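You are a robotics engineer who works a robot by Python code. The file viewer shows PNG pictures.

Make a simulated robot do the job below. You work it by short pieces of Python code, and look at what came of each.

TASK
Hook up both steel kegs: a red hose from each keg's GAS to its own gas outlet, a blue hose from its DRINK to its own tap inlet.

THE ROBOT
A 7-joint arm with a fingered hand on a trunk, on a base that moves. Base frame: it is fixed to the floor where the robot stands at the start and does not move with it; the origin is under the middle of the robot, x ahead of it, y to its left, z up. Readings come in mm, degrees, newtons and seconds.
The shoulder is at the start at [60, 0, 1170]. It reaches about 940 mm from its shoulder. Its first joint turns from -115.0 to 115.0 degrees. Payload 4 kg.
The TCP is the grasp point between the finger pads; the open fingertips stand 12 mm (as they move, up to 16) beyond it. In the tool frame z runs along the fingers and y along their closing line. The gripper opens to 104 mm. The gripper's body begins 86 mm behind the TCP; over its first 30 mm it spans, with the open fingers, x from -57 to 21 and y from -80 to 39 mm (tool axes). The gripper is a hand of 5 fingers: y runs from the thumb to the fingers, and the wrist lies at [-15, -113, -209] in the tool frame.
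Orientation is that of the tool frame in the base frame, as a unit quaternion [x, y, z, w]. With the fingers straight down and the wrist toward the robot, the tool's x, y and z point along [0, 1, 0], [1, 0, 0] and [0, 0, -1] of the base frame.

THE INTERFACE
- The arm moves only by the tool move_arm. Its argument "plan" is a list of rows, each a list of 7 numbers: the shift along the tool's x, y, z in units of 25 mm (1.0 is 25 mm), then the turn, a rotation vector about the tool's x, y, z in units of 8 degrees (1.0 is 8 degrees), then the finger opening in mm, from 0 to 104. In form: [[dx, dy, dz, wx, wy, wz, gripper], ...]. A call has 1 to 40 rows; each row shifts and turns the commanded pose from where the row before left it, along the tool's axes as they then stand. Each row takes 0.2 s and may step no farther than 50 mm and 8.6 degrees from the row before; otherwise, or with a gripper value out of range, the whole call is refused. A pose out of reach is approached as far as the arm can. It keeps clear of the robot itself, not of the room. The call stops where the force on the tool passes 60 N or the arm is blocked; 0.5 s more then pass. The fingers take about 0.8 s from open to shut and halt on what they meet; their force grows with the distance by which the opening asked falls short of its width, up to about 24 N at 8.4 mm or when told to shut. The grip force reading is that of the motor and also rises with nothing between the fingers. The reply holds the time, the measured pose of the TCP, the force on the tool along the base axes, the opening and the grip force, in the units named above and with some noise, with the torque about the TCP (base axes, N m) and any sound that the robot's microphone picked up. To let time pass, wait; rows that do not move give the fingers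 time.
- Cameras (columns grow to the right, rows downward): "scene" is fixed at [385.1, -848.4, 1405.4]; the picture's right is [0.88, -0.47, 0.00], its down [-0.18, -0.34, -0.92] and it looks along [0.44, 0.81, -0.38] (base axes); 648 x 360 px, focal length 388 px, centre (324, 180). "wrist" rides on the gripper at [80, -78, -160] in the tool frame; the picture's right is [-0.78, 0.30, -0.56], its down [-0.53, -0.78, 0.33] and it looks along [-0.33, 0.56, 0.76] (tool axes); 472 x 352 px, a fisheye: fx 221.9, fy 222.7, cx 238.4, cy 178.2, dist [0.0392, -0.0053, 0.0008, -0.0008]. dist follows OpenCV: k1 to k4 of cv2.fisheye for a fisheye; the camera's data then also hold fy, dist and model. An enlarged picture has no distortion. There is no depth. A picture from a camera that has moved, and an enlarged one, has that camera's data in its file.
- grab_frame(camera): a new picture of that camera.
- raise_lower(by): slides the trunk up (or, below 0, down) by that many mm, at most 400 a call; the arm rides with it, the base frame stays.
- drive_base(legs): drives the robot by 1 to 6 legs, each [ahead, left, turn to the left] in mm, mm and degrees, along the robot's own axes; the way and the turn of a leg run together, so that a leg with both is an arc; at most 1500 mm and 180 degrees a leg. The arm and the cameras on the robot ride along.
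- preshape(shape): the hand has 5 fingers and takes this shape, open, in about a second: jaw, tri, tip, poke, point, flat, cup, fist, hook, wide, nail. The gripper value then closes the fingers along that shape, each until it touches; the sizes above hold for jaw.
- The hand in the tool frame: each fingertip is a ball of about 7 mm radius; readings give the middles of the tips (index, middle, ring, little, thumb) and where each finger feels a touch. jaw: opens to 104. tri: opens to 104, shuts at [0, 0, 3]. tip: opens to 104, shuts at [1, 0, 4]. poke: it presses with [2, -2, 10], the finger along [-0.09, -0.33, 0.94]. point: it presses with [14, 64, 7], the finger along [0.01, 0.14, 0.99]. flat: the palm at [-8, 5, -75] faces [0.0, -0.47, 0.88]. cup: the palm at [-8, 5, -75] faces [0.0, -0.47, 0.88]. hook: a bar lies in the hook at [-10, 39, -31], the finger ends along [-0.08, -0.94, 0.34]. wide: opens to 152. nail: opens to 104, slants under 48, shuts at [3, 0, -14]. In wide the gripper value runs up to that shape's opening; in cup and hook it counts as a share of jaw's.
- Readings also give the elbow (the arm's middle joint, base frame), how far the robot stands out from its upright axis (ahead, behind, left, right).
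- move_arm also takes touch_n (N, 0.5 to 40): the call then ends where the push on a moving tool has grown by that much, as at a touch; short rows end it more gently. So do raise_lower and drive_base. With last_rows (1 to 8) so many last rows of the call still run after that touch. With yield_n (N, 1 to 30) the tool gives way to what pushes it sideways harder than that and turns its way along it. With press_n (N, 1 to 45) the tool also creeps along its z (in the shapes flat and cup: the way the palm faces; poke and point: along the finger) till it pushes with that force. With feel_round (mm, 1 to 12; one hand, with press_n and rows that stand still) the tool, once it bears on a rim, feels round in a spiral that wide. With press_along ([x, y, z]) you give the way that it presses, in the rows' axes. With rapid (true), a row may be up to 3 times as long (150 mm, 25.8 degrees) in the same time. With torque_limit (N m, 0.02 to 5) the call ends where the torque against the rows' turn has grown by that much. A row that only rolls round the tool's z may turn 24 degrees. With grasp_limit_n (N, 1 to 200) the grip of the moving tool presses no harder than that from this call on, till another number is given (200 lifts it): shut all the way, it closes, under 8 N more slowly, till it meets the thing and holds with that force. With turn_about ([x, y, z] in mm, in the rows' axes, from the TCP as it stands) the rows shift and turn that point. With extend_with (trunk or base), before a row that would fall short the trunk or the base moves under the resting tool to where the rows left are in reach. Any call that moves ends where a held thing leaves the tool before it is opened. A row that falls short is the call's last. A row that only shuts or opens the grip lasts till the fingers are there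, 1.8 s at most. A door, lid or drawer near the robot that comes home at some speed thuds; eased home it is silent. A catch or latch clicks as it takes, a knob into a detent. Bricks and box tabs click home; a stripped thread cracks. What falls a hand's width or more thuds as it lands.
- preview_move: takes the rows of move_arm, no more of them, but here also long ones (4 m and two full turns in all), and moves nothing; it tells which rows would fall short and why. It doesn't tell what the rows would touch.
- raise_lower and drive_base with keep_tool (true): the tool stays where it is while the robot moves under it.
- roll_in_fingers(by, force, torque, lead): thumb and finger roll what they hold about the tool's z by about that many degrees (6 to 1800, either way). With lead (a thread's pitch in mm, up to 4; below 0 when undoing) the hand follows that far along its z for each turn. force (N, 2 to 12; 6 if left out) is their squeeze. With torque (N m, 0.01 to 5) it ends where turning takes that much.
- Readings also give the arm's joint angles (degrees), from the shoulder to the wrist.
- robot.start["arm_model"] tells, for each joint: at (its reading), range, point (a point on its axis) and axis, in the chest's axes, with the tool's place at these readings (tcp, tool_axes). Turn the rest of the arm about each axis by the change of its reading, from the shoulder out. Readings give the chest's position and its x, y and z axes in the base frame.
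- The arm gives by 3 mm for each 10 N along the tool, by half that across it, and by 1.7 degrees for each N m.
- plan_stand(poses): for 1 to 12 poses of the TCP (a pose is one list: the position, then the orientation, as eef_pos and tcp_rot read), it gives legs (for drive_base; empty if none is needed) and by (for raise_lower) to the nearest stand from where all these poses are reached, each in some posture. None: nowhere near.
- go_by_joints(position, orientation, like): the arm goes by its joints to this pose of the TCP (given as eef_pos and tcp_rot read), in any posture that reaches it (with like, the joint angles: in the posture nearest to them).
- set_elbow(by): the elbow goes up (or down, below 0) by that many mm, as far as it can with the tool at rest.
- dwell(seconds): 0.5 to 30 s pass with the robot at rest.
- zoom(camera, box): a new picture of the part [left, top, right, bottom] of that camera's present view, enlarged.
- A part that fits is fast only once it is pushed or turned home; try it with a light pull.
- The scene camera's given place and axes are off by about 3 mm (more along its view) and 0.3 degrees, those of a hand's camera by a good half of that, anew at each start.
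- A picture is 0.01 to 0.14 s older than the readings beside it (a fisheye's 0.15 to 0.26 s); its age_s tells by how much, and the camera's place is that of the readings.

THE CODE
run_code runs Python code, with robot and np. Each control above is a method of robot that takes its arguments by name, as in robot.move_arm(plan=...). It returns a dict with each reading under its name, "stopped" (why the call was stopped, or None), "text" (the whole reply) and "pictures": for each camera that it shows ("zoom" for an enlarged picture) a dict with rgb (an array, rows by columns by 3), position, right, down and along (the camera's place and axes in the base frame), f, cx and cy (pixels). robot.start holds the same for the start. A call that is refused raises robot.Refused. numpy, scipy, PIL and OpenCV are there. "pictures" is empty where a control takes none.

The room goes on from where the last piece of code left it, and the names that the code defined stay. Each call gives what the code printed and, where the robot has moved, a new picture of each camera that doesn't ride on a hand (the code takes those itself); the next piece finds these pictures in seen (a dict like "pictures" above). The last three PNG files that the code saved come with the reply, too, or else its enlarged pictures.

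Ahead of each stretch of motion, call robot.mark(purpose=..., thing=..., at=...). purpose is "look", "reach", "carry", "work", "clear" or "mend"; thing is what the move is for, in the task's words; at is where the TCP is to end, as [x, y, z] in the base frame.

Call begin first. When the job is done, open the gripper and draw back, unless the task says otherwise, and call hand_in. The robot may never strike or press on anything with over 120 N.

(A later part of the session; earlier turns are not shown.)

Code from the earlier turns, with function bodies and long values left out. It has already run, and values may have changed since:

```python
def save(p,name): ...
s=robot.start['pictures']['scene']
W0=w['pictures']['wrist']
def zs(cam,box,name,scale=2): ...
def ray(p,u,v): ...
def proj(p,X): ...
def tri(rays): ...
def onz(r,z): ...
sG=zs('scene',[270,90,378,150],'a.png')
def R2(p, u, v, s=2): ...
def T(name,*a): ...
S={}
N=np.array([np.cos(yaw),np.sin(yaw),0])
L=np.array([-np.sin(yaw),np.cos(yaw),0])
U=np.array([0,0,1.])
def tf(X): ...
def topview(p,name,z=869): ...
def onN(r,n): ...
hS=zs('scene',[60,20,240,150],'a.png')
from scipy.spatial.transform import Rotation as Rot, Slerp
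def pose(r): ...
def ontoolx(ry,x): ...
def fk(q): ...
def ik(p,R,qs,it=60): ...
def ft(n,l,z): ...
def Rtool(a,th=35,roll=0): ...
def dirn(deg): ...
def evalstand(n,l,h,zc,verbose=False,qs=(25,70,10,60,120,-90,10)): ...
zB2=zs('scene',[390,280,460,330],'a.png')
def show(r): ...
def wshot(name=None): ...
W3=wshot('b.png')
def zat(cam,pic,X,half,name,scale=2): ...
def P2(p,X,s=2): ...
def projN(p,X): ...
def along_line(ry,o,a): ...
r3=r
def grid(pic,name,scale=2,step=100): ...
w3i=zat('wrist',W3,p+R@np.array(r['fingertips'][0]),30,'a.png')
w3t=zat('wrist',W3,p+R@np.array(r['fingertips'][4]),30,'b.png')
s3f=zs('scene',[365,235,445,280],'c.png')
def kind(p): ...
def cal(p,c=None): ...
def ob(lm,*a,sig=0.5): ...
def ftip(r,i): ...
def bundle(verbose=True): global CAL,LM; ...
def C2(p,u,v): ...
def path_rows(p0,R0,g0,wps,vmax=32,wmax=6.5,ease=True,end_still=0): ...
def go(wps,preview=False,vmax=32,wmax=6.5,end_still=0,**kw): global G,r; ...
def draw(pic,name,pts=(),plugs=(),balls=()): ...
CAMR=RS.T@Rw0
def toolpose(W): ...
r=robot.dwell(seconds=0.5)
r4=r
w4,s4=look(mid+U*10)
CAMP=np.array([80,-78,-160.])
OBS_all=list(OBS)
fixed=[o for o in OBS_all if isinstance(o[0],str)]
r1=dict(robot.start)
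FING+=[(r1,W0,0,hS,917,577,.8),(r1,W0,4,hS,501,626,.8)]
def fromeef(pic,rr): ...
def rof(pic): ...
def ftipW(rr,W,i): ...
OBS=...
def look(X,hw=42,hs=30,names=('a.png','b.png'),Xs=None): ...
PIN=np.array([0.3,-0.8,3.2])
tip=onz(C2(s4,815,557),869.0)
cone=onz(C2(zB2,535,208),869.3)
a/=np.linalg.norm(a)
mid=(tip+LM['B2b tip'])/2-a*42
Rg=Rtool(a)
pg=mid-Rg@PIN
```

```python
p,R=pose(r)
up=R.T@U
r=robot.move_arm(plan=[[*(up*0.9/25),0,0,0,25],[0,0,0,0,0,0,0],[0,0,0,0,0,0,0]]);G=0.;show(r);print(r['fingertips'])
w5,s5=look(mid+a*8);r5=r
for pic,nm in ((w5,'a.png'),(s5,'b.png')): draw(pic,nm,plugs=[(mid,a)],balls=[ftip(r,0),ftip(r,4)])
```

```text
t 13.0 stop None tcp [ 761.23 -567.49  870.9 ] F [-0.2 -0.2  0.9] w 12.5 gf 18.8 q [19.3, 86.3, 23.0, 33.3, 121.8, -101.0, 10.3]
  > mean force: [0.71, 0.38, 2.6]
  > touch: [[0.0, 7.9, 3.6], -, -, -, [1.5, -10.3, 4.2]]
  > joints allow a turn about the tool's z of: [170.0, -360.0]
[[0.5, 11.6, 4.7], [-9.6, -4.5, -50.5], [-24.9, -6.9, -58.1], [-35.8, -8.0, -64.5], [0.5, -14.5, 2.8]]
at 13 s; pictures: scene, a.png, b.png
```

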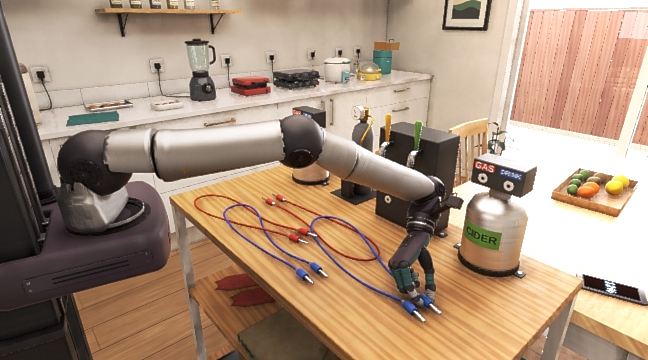

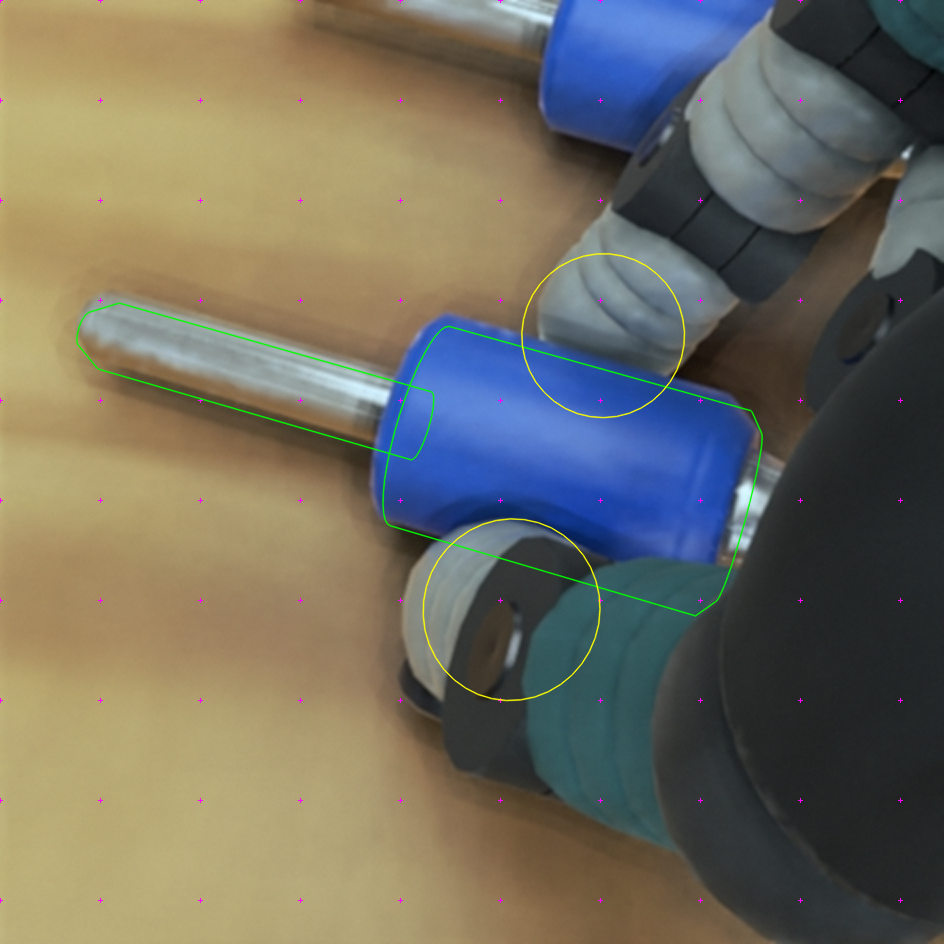

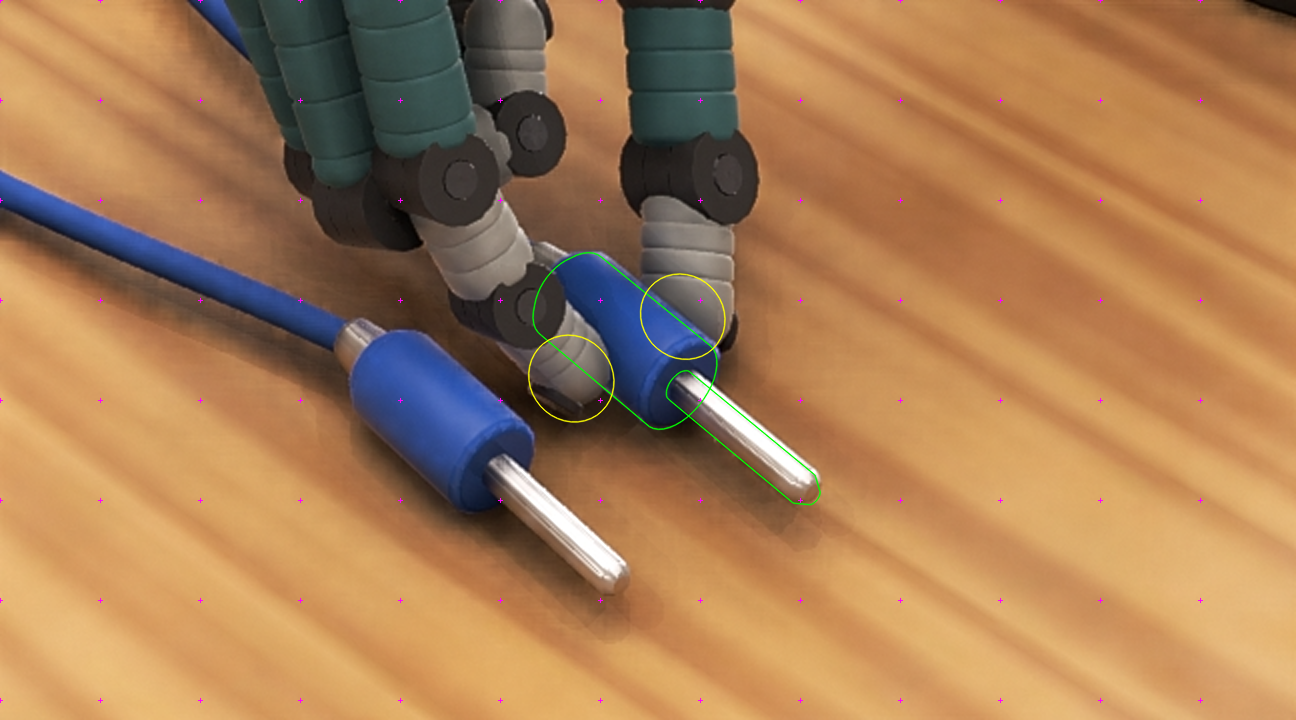

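```python
for k in ('mG','mC','tG','tC','cG','cD'): S[k]=LM[k].copy()
S['gG']=onN(C2(sG,325.5,365.5),982.5);S['gD']=onN(C2(sG,450.5,404),982.0);print(tf(S['gG']),tf(S['gD']))
yw=np.polyfit([tf(S[k])[1] for k in ('mG','mC','tG','tC','cG','cD')],[tf(S[k])[0] for k in ('mG','mC','tG','tC','cG','cD')],1);print(yw,np.degrees(yw[0]))
AIN=dirn(-np.degrees(yw[0]))
BOX={'tapbox':([977,-425,860],[1110,-235,1145]),'tapC':([926,-388,1060],[977,-366,1200]),'tapG':([927,-294,1060],[978,-272,1200]),'manif':([980,-166,935],[1020,-24,1022]),'gas':([1000,-150,860],[1090,-55,1190]),
'cHead':([974,-634,1055],[1035,-516,1113]),'gHead':([982,52,1058],[1045,170,1118]),'cKeg':([936,-642,860],[1072,-508,1035]),'gKeg':([944,42,860],[1080,178,1040]),'table':([555,-750,800],[1100,297,860.5])}
SPH={'wrist':([-15,-113,-209],45),'cuff':([-15,-72,-153],42),'cam':([84,-85,-170],22),'brk':([45,-78,-158],10),'palm':([-15,-10,-100],38),'thumb':([0,-42,-70],16),'knuck':([-25,25,-45],22)}
def clear(rows,skip=()):
    p,R=pose(r);out={};q=np.array(r['joint angles']);c=np.array(r['chest position'])
    for row in rows:
        p=p+R@np.array(row[:3])*25;R=R@Rot.from_rotvec(np.radians(np.array(row[3:6])*8)).as_matrix()
        pts=[(n,tf(p+R@np.array(x)),rad) for n,(x,rad) in SPH.items()]
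        q,e,er,jp=ik(p-c,R,q,it=10)
        pts+=[('fore',tf(c+jp[5]+(jp[3]-jp[5])*t),45) for t in (.2,.4)]
        for n,x,rad in pts:
            for b,(lo,hi) in BOX.items():
                d=np.linalg.norm(np.maximum(np.maximum(np.array(lo)-x,x-np.array(hi)),0))-rad;out[(n,b)]=min(out.get((n,b),1e9),d)
    print('clearance',[(k,round(v)) for k,v in sorted(out.items(),key=lambda kv:kv[1])[:6]],'q',q.round(0))
def chk(wps,**kw):
    p,R=pose(r);rows=path_rows(p,R,G,wps,**kw);clear(rows);print(len(rows),robot.preview_move(plan=rows)['text'].split('\nfingertips')[0])
PINH=np.array([0.7,-1.2,3.9])
def insert_pose(k,gap,roll=0):
    Ri=Rtool(AIN,35,roll);return S[k]-AIN*(44.5+gap)-Ri@PINH,Ri
p,R=pose(r);pi,Ri=insert_pose('tC',14,11)
wps=[(p+U*30,R,0),(ft(790,-480,935),Rtool(dirn(-55),35,5),0),(pi-AIN*45,Rtool(dirn(-8),35,11),0),(pi,Ri,0)]
chk(wps+[(insert_pose('tC',-31,11)[0],Ri,0)])
```

```text
[ 982.5   139.42 1075.96] [ 982.     81.54 1076.07]
[  0.01 981.52] 0.7067222232349145
clearance [(('cam', 'tapC'), 14), (('cam', 'tapG'), 14), (('wrist', 'cKeg'), 18), (('wrist', 'tapC'), 21), (('cam', 'tapbox'), 22), (('palm', 'tapC'), 27)] q [ 21.  62.  33.  79.  84. -41. -22.]
21 every row is in reach
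at 13 s; pictures: scene
```

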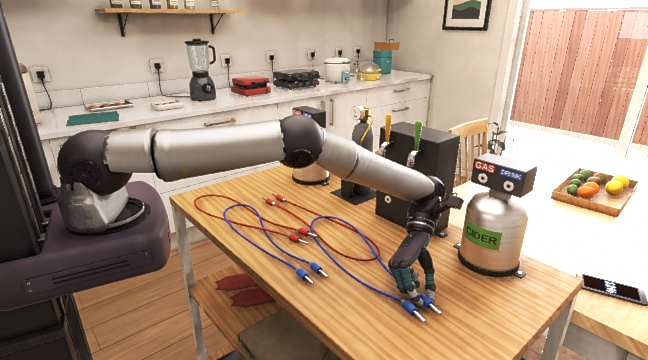

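```python
robot.mark(purpose='carry',thing='blue hose',at=list(pi))
go(wps,vmax=28,end_still=2);print(r['fingertips'])
def held(r): p,R=pose(r);return p+R@PINH,R@np.array([np.cos(np.radians(35)),0,np.sin(np.radians(35))])
m,ah=held(r)
w6,s6=look(m+ah*28,hw=50);r6=r
for pic,nm in ((w6,'a.png'),(s6,'b.png')): draw(pic,nm,plugs=[(m,ah)],pts=[S['tC']])
```

```text
t 17.6 stop None tcp [ 915.   -375.91  930.4 ] F [-0.2 -1.3 -0.2] w 11.6 gf 11.3 q [21.1, 55.8, 28.8, 89.9, 80.4, -37.3, -12.6]
  > mean force: [0.58, -0.46, -0.58]
  > touch: [[0.7, 7.5, 3.6], -, -, -, [1.3, -8.9, 2.8]]
  > joints allow a turn about the tool's z of: [280.0, -360.0]
  err [-0.91  1.72 -0.77] [-0.04  0.11  0.01]
[[1.0, 12.9, 4.3], [-8.9, -1.7, -58.5], [-25.0, -3.6, -66.1], [-37.2, -5.9, -71.0], [1.7, -15.4, 2.9]]
at 18 s; pictures: scene, a.png, b.png
```

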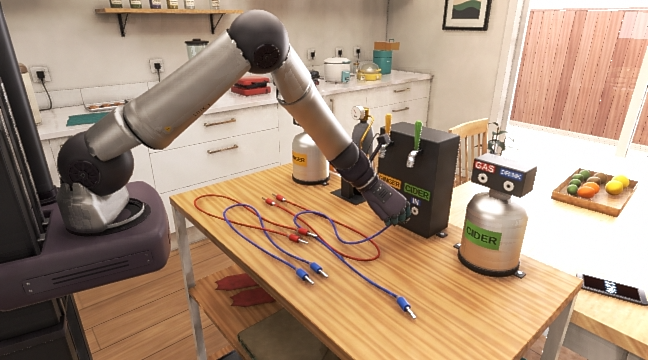

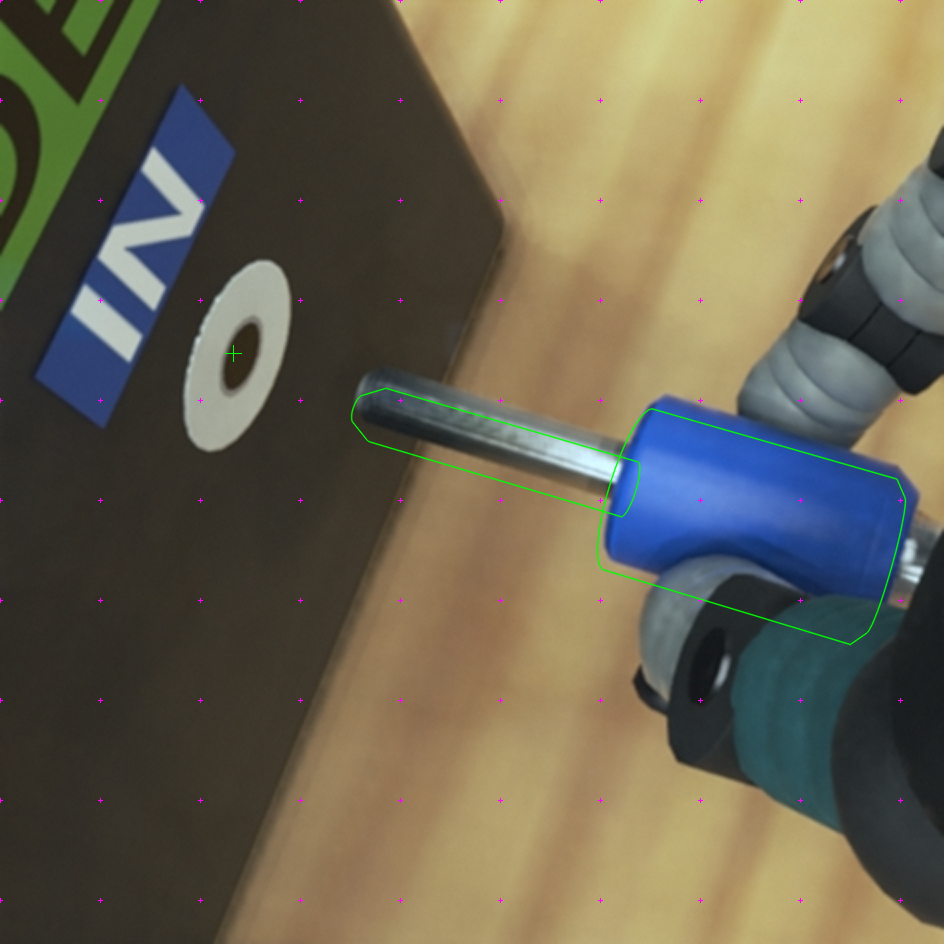

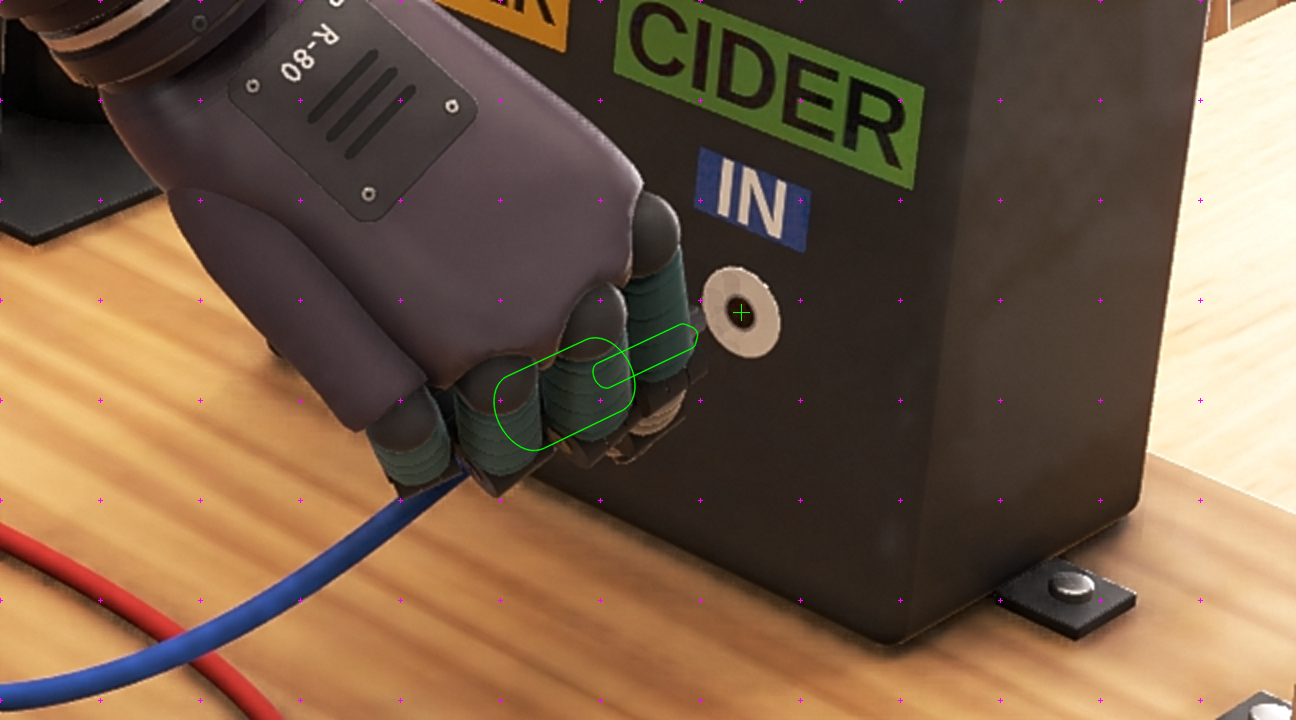

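```python
s6b=zat('scene',cal(s),m+ah*42,12,'b.png');draw(s6b,'b.png',plugs=[(m,ah)],pts=[S['tC']])
Wc=fromeef(wshot(),r);w6b=fromeef(zat('wrist',cal(Wc),m+ah*38,30,'a.png'),r);draw(w6b,'a.png',plugs=[(m,ah)],pts=[S['tC']])
print(s6b['f'],w6b['f'])
```

```text
5720.5 1611.5
at 22 s; pictures: b.png, a.png
```

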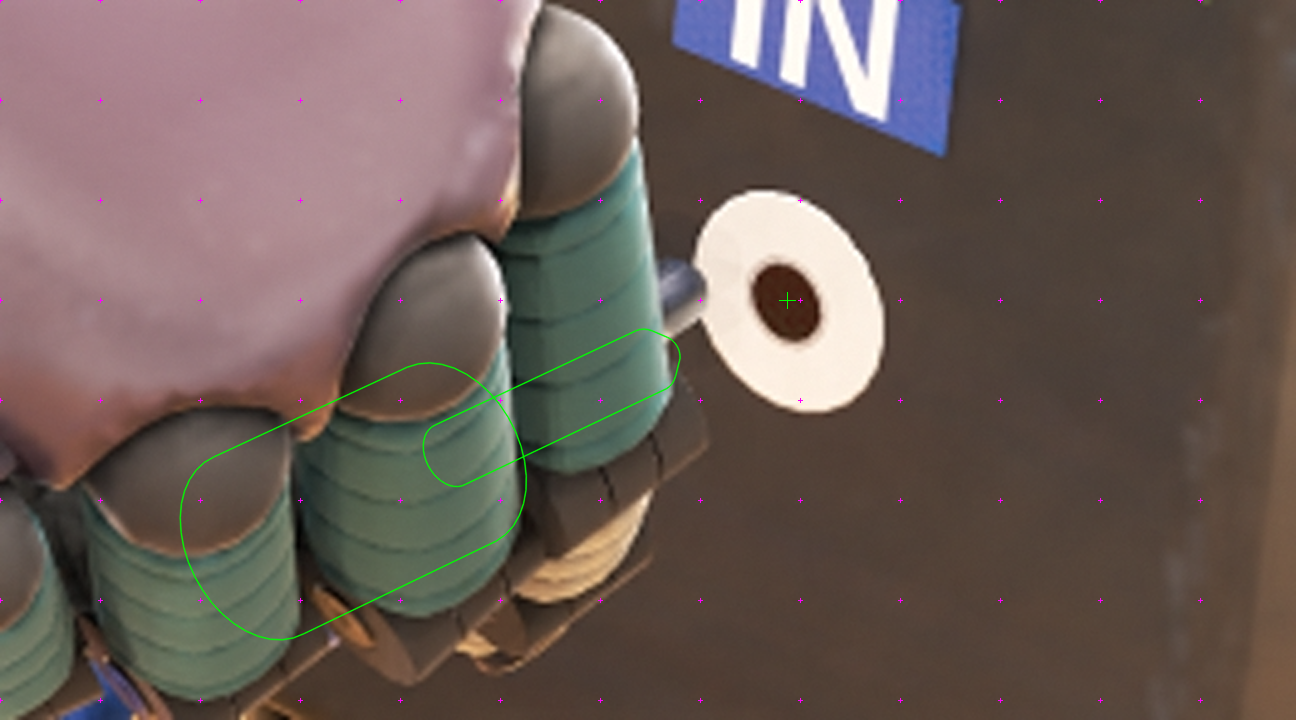

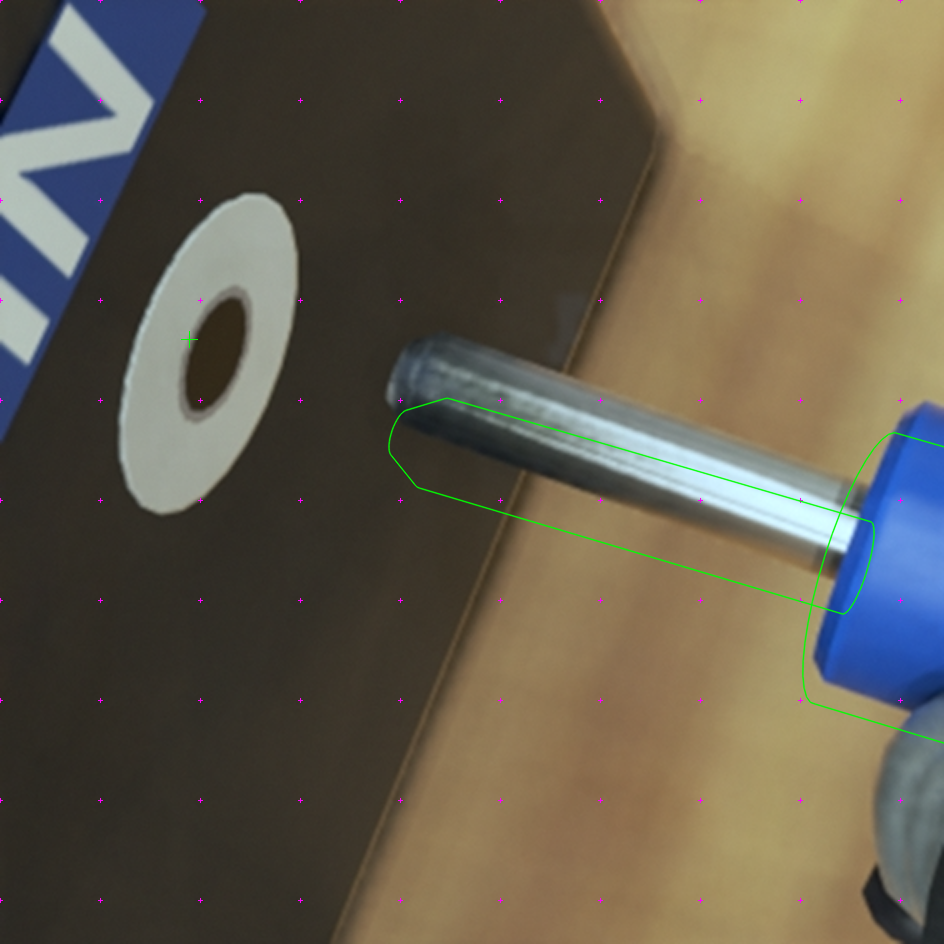

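```python
def TT(*a): X,e=tri([C2(p,u,v) for p,u,v in a]);return X,e
for nm,aa in [('sock b',((s6b,787,302),(w6b,215,354))),('tip b',((s6b,676,292),(w6b,436,384))),('sock a',((s6,741,313),(w6,241,356))),('tip a',((s6,695,318),(w6,386,400)))]:
    X,e=TT(*aa);print(nm,tf(X),e)
print('pinch',tf(m),'nominal tip',tf(m+ah*41.3))
Wc2=wshot();print(tf(toolpose(Wc2)[0]),tf(pose(r)[0]))
w6c=fromeef(zat('wrist',cal(Wc),m+ah*38,30,'a.png'),r);draw(w6c,'a.png',plugs=[(m,ah)],pts=[S['tC']])
s6c=zat('scene',cal(s),m+ah*42,12,'b.png');draw(s6c,'b.png',plugs=[(m,ah)],pts=[S['tC']])
```

```text
sock b [ 975.93 -376.75  928.62] [0.77, 0.77]
tip b [ 958.62 -376.93  935.61] [0.63, 0.63]
sock a [ 976.54 -376.86  928.58] [0.31, 0.31]
tip a [ 958.75 -376.22  932.74] [1.25, 1.25]
pinch [ 917.83 -374.23  927.88] nominal tip [ 959.12 -374.73  927.8 ]
[ 915.   -377.28  932.22] [ 915.   -375.91  930.4 ]
at 22 s; pictures: a.png, b.png
```

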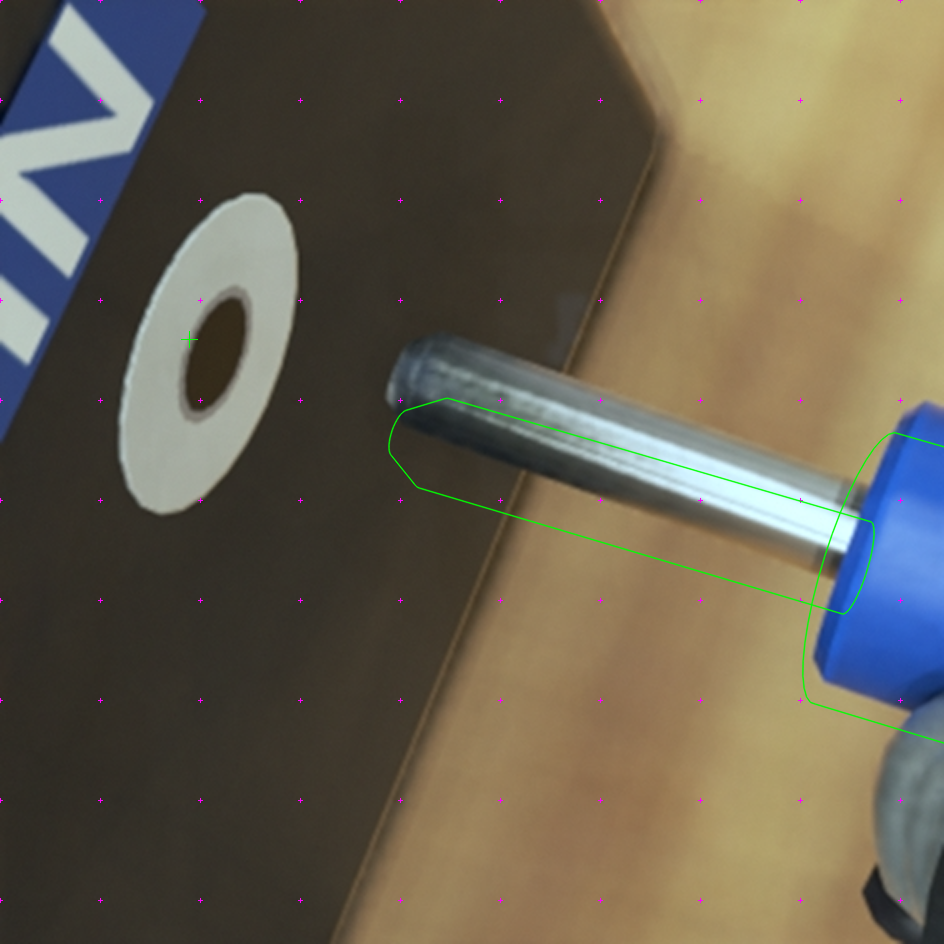

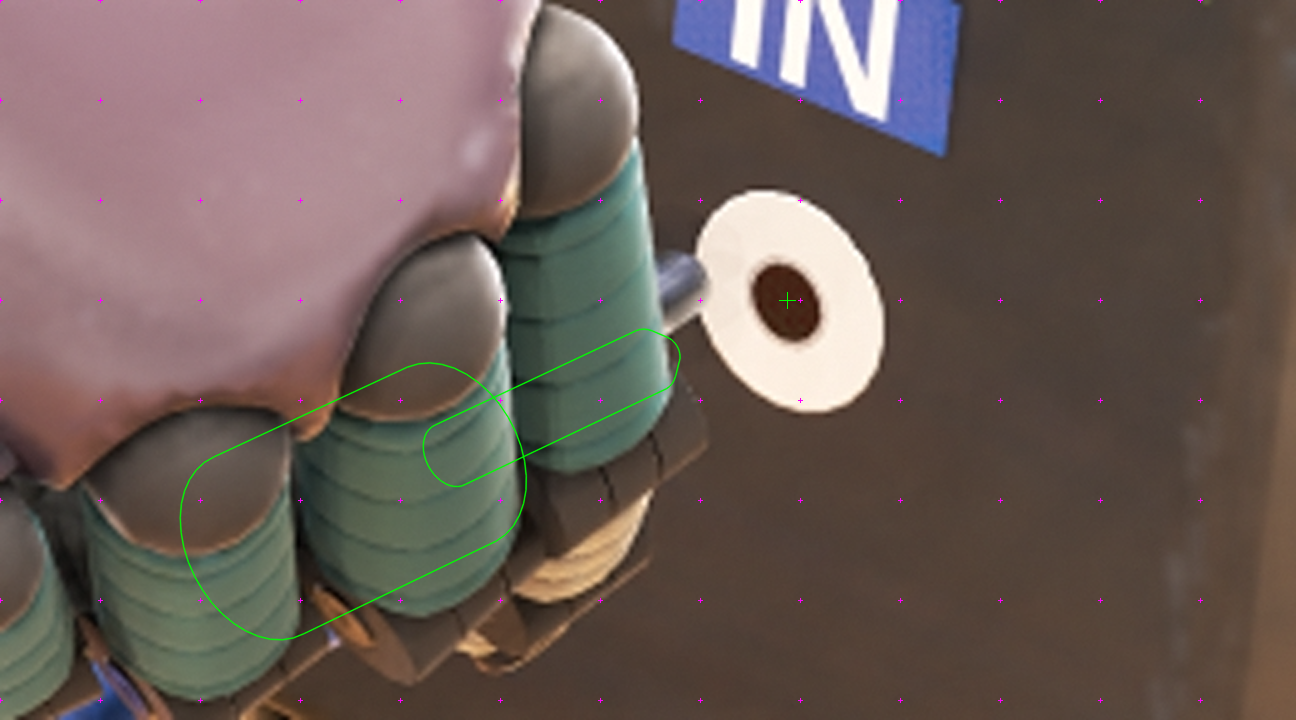

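```python
def rel(steps,g=None,**kw):
    """steps: list of (forward, left, up) in mm along the socket axis"""
    global r
    p,R=pose(r);LL=np.cross(U,AIN);g=G if g is None else g
    rows=[[*(R.T@(st[0]*AIN+st[1]*LL+st[2]*U)/25),0,0,0,(st[3] if len(st)>3 else g)] for st in steps]
    r=robot.move_arm(plan=[[float(x) for x in row] for row in rows],**kw);show(r)
robot.mark(purpose='work',thing='blue hose',at=list(insert_pose('tC',-30.5,11)[0]))
rel([(3,0,-3.5),(3.5,0,-3),(4,0.1,-1.6),(4,0,0),(4.5,0,0)],touch_n=4)
m,ah=held(r)
w7,s7=look(S['tC']-AIN*12,hw=40,hs=14);r7=r
for pic,nm in ((w7,'a.png'),(s7,'b.png')): draw(pic,nm,pts=[S['tC']])
```

```text
t 23.2 stop None tcp [ 935.39 -376.42  922.8 ] F [-1.1 -0.6 -1. ] w 11.6 gf 11.1 q [19.7, 58.7, 28.8, 85.2, 82.2, -37.8, -15.3]
  > touch: [[1.6, 8.1, 3.9], -, -, -, [1.9, -9.0, 3.1]]
  > joints allow a turn about the tool's z of: [280.0, -360.0]
at 23 s; pictures: scene, a.png, b.png
```

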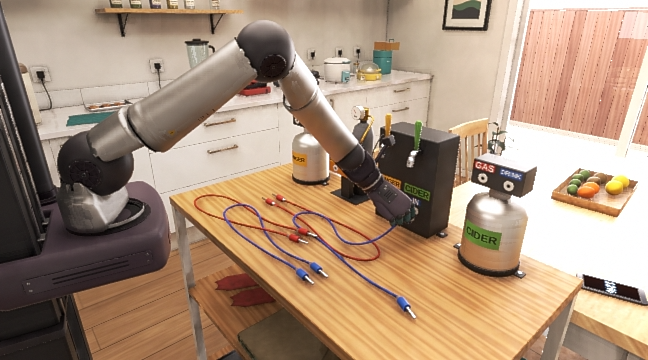

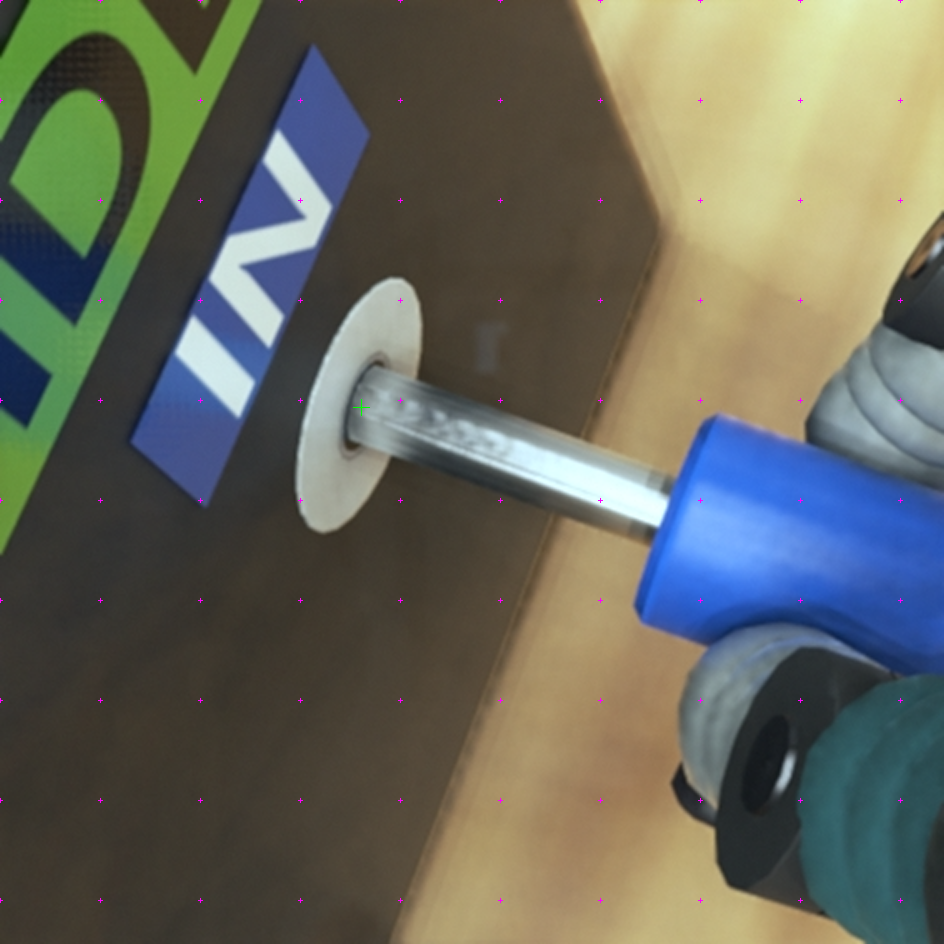

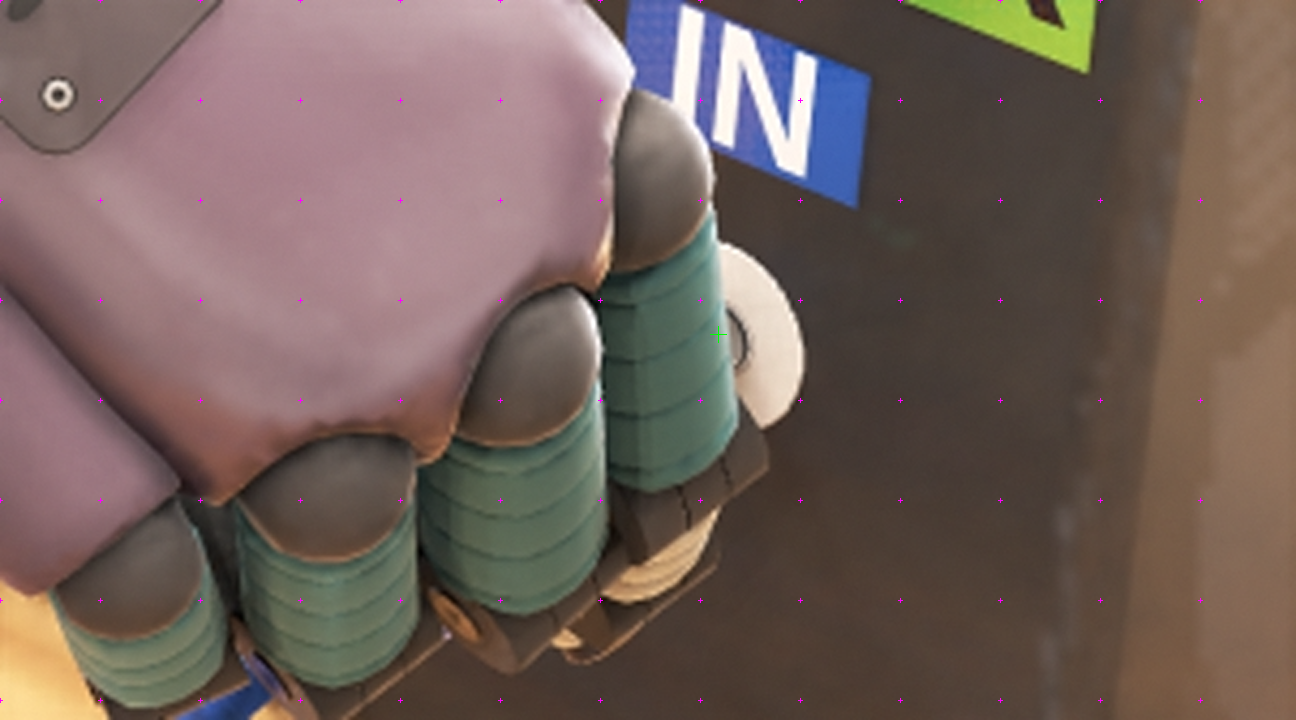

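```python
rel([(1.5,0,2.5),(2,0,2.5),(3,0,1.8),(4,0,0),(4,0,0),(4,0,0),(4,0,0),(3,0,0),(2,0,0)],touch_n=10)
print(r['torque'])
w7,s7=look(S['tC']-AIN*12,hw=40,hs=20);r7=r
for pic,nm in ((w7,'a.png'),(s7,'b.png')): draw(pic,nm,pts=[S['tC']])
```

```text
t 25.5 stop stopped in row 8: the force on the tool changed by as much as was asked; the commanded pose now lies on the row's line, as far along as the tool got tcp [ 949.85 -376.41  930.8 ] F [-3.5 -0.8  0.5] w 10.8 gf 23.6 q [19.2, 59.7, 29.7, 81.6, 85.5, -38.7, -19.7]
  > touch: [[1.0, 8.2, 3.8], -, -, -, [1.2, -10.2, 3.1]]
  > joints allow a turn about the tool's z of: [280.0, -360.0]
  > stopped in row 8: the force on the tool changed by as much as was asked; the commanded pose now lies on the row's line, as far along as the tool got
[-0.03, 0.02, 0.03]
at 25 s; pictures: scene, a.png, b.png
```

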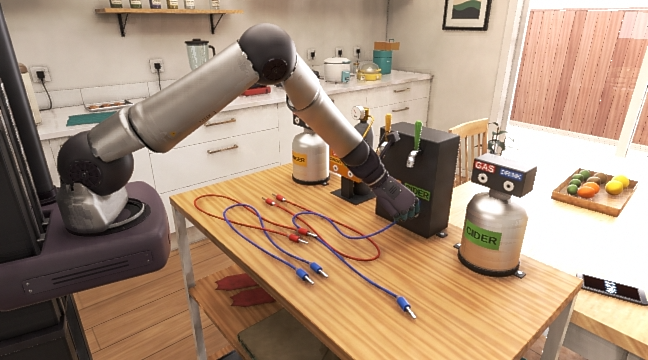

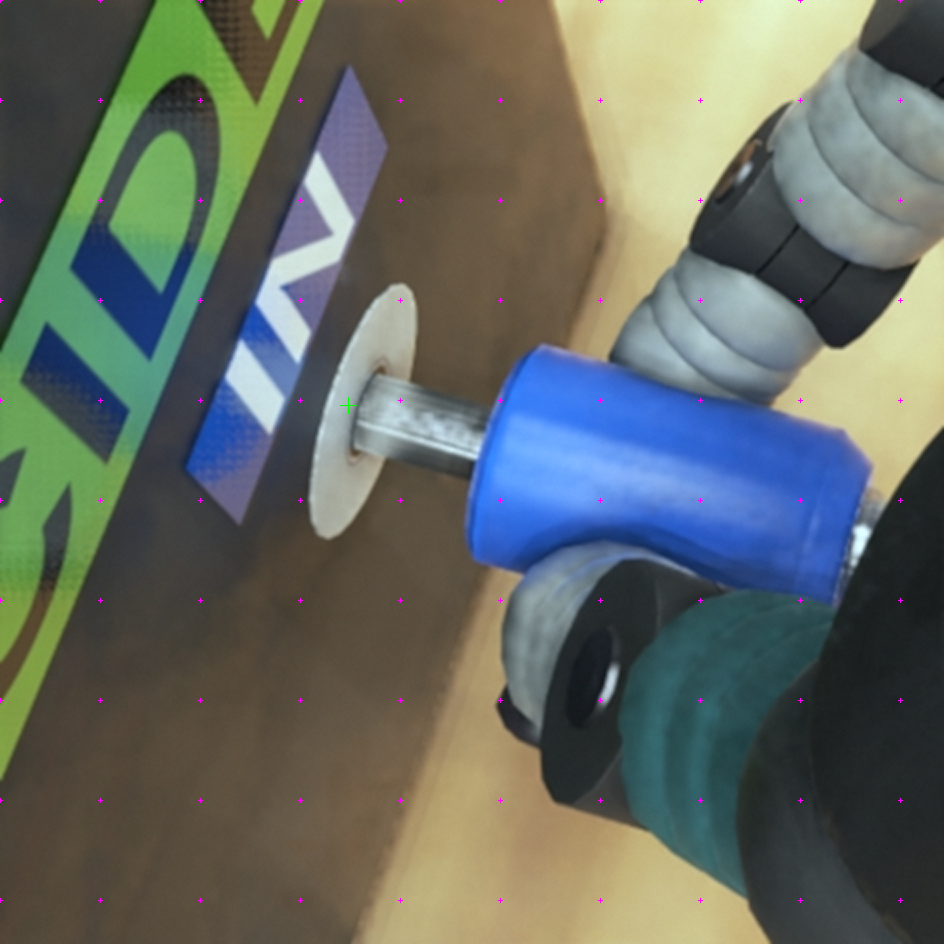

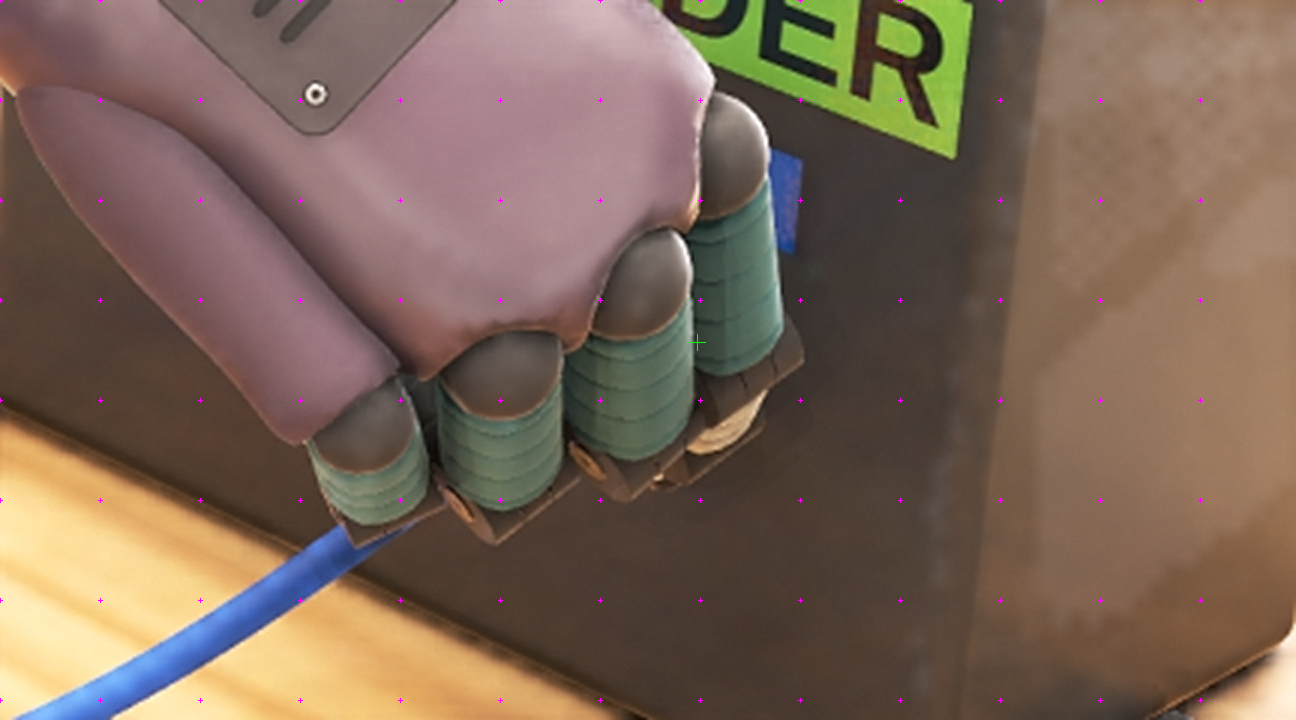

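```python
rel([(2,0,0)]*8,touch_n=20)
print(r['torque'],r['fingertips'])
w7,s7=look(S['tC']-AIN*12,hw=40,hs=20);r7=r
for pic,nm in ((w7,'a.png'),(s7,'b.png')): draw(pic,nm,pts=[S['tC']])
```

```text
t 27.5 stop None tcp [ 961.7  -377.04  931.1 ] F [-12.6   1.9   3.3] w 10.8 gf 23.8 q [18.6, 61.3, 30.2, 78.3, 87.5, -39.5, -22.8]
  > touch: [[0.8, 8.6, 4.1], -, -, -, [0.7, -8.7, 2.6]]
  > joints allow a turn about the tool's z of: [280.0, -360.0]
[-0.03, 0.02, 0.01] [[0.9, 10.8, 2.7], [-8.9, -1.7, -58.5], [-25.0, -3.6, -66.1], [-37.2, -5.9, -71.0], [-0.2, -14.0, 3.2]]
at 27 s; pictures: scene, a.png, b.png
```

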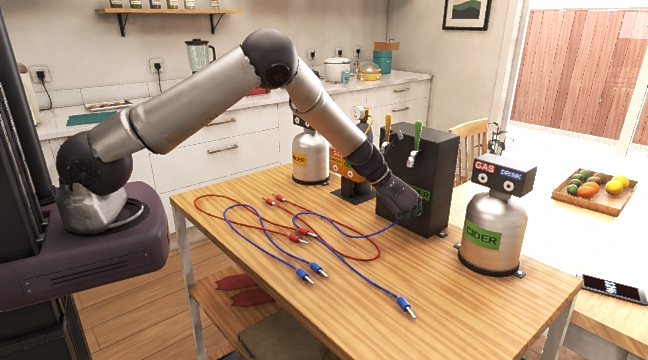

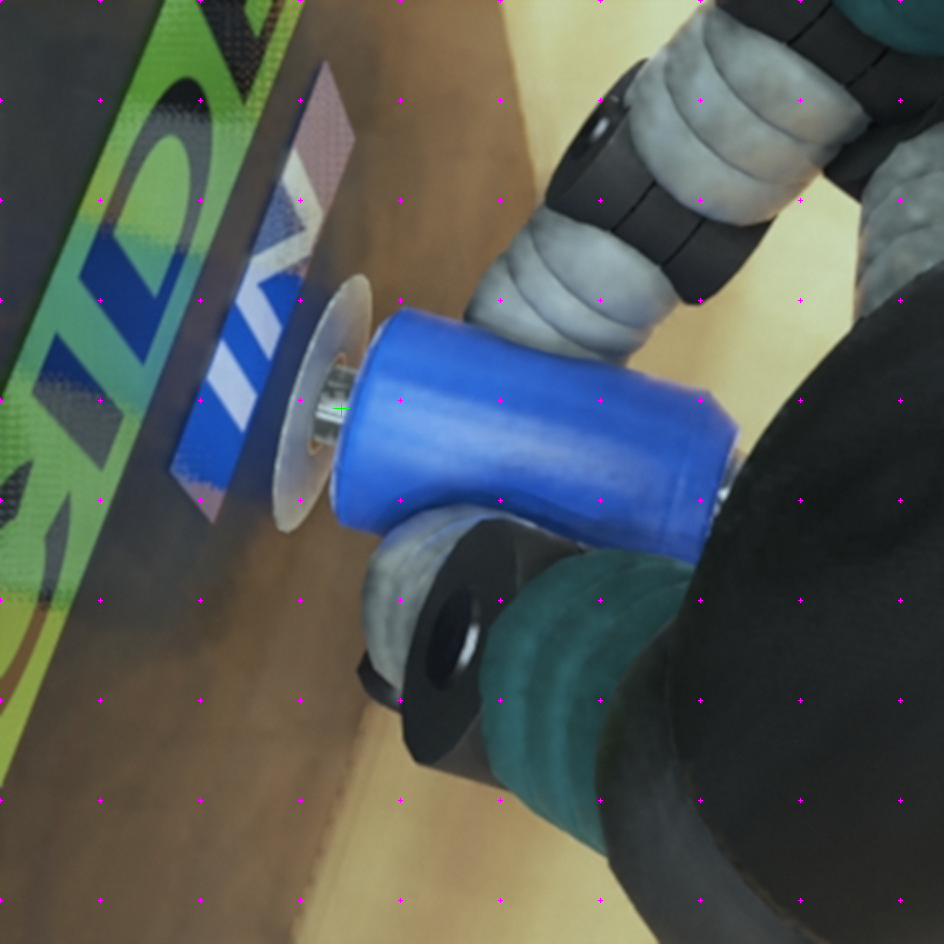

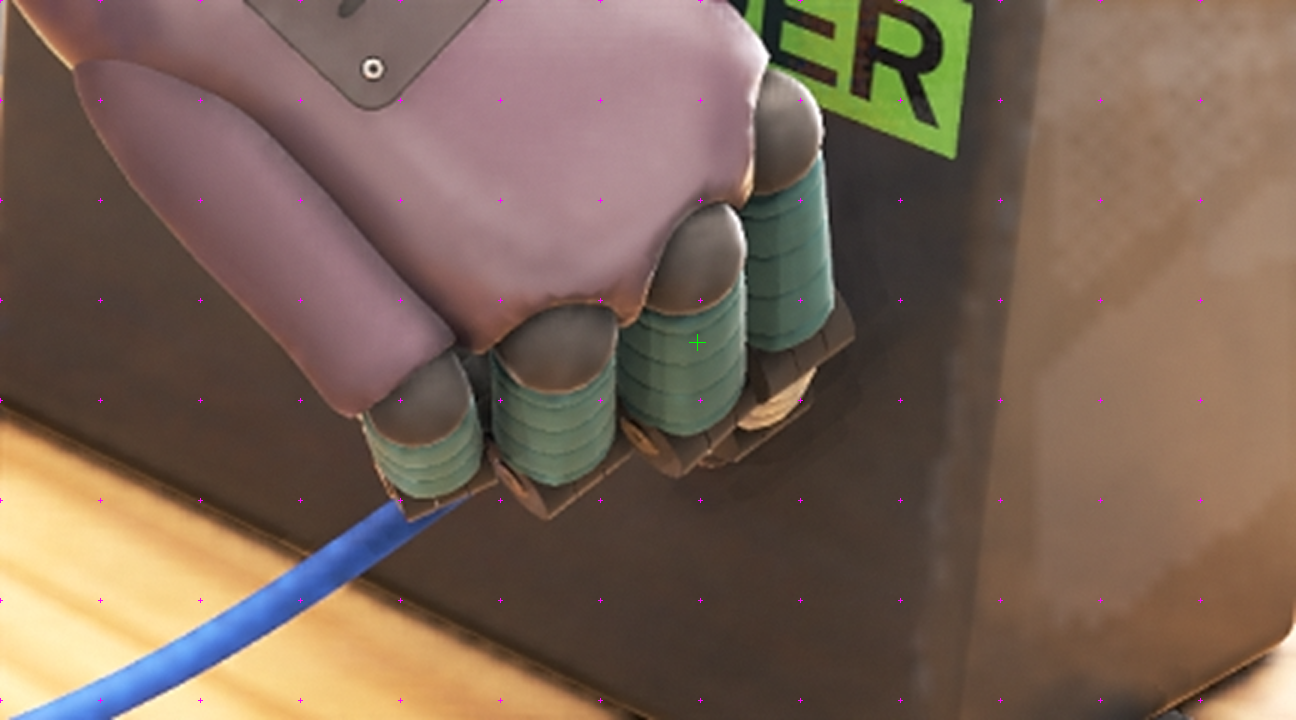

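```python
rel([(1.5,0,0)]*4+[(0,0,0)]*2,touch_n=12)
print(r['torque'],r['fingertips'])
w7,s7=look(S['tC']-AIN*12,hw=40,hs=20);r7=r
draw(w7,'a.png',pts=[S['tC']])
import os;os.remove('b.png')
```

```text
t 28.8 stop None tcp [ 965.71 -376.1   931.4 ] F [-16.7   2.2   3.4] w 10.7 gf 23.7 q [18.3, 61.9, 30.5, 76.9, 88.4, -40.0, -24.1]
  > mean force: [-18.59, -1.59, 2.86]
  > touch: [[0.3, 9.3, 3.9], -, -, -, [-2.9, -8.8, 2.2]]
  > joints allow a turn about the tool's z of: [280.0, -100.0]
  > heard: snap
[0.08, 0.1, -0.11] [[0.8, 11.3, 4.0], [-8.9, -1.7, -58.5], [-25.0, -3.6, -66.1], [-37.2, -5.9, -71.0], [-2.7, -12.9, 2.0]]
at 29 s; pictures: scene, a.png
```

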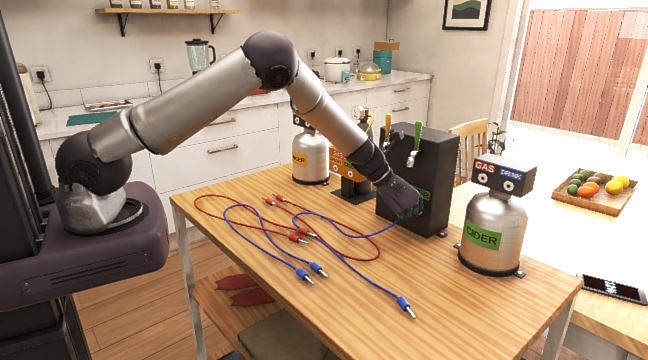

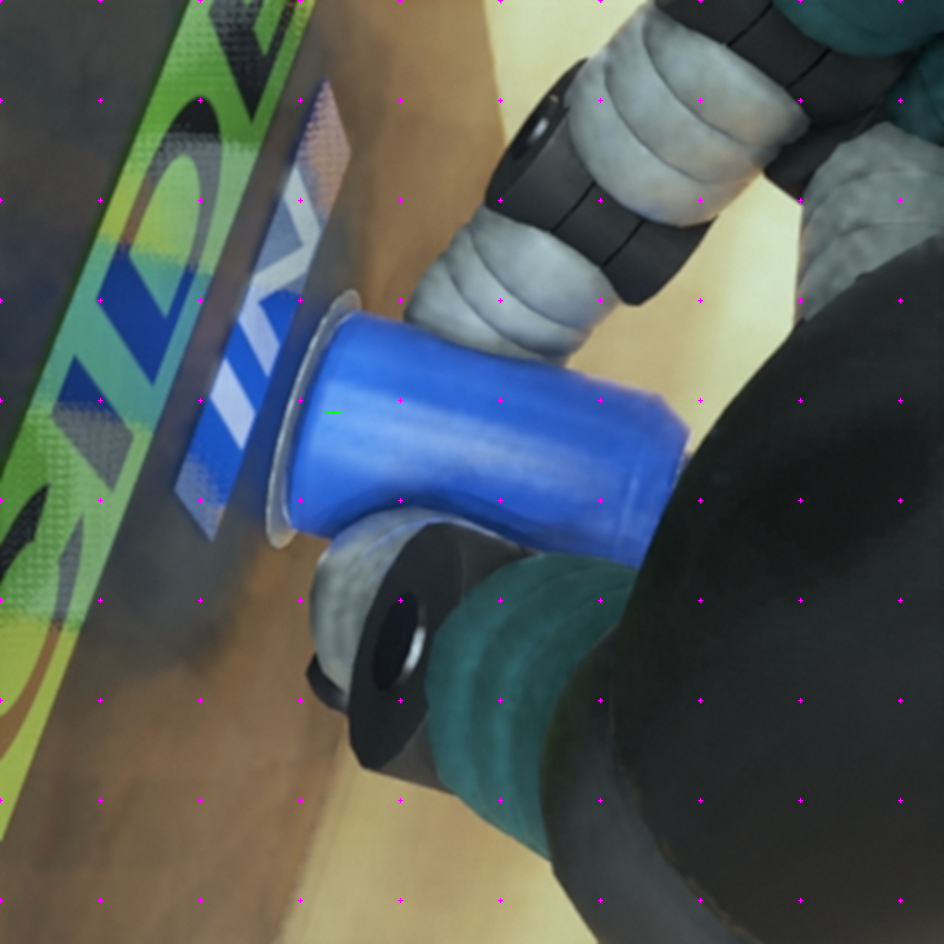

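```python
rel([(-2.5,0,0),(-2.5,0,0),(-2,0,0),(0,0,0),(0,0,0),(0,0,0)])
w7,s7=look(S['tC']-AIN*12,hw=40,hs=20);draw(w7,'a.png',pts=[S['tC']])
sT1=zs('scene',[270,195,450,335],'b.png')
```

```text
t 30.1 stop None tcp [ 963.96 -377.04  931.1 ] F [-5.6  0.   2.9] w 10.7 gf 23.9 q [18.4, 61.3, 30.3, 78.0, 87.5, -39.6, -22.7]
  > mean force: [-6.51, -0.73, 2.58]
  > touch: [[1.0, 9.2, 3.6], -, -, -, [-2.1, -8.6, 1.4]]
  > joints allow a turn about the tool's z of: [280.0, -360.0]
at 30 s; pictures: scene, a.png, b.png
```

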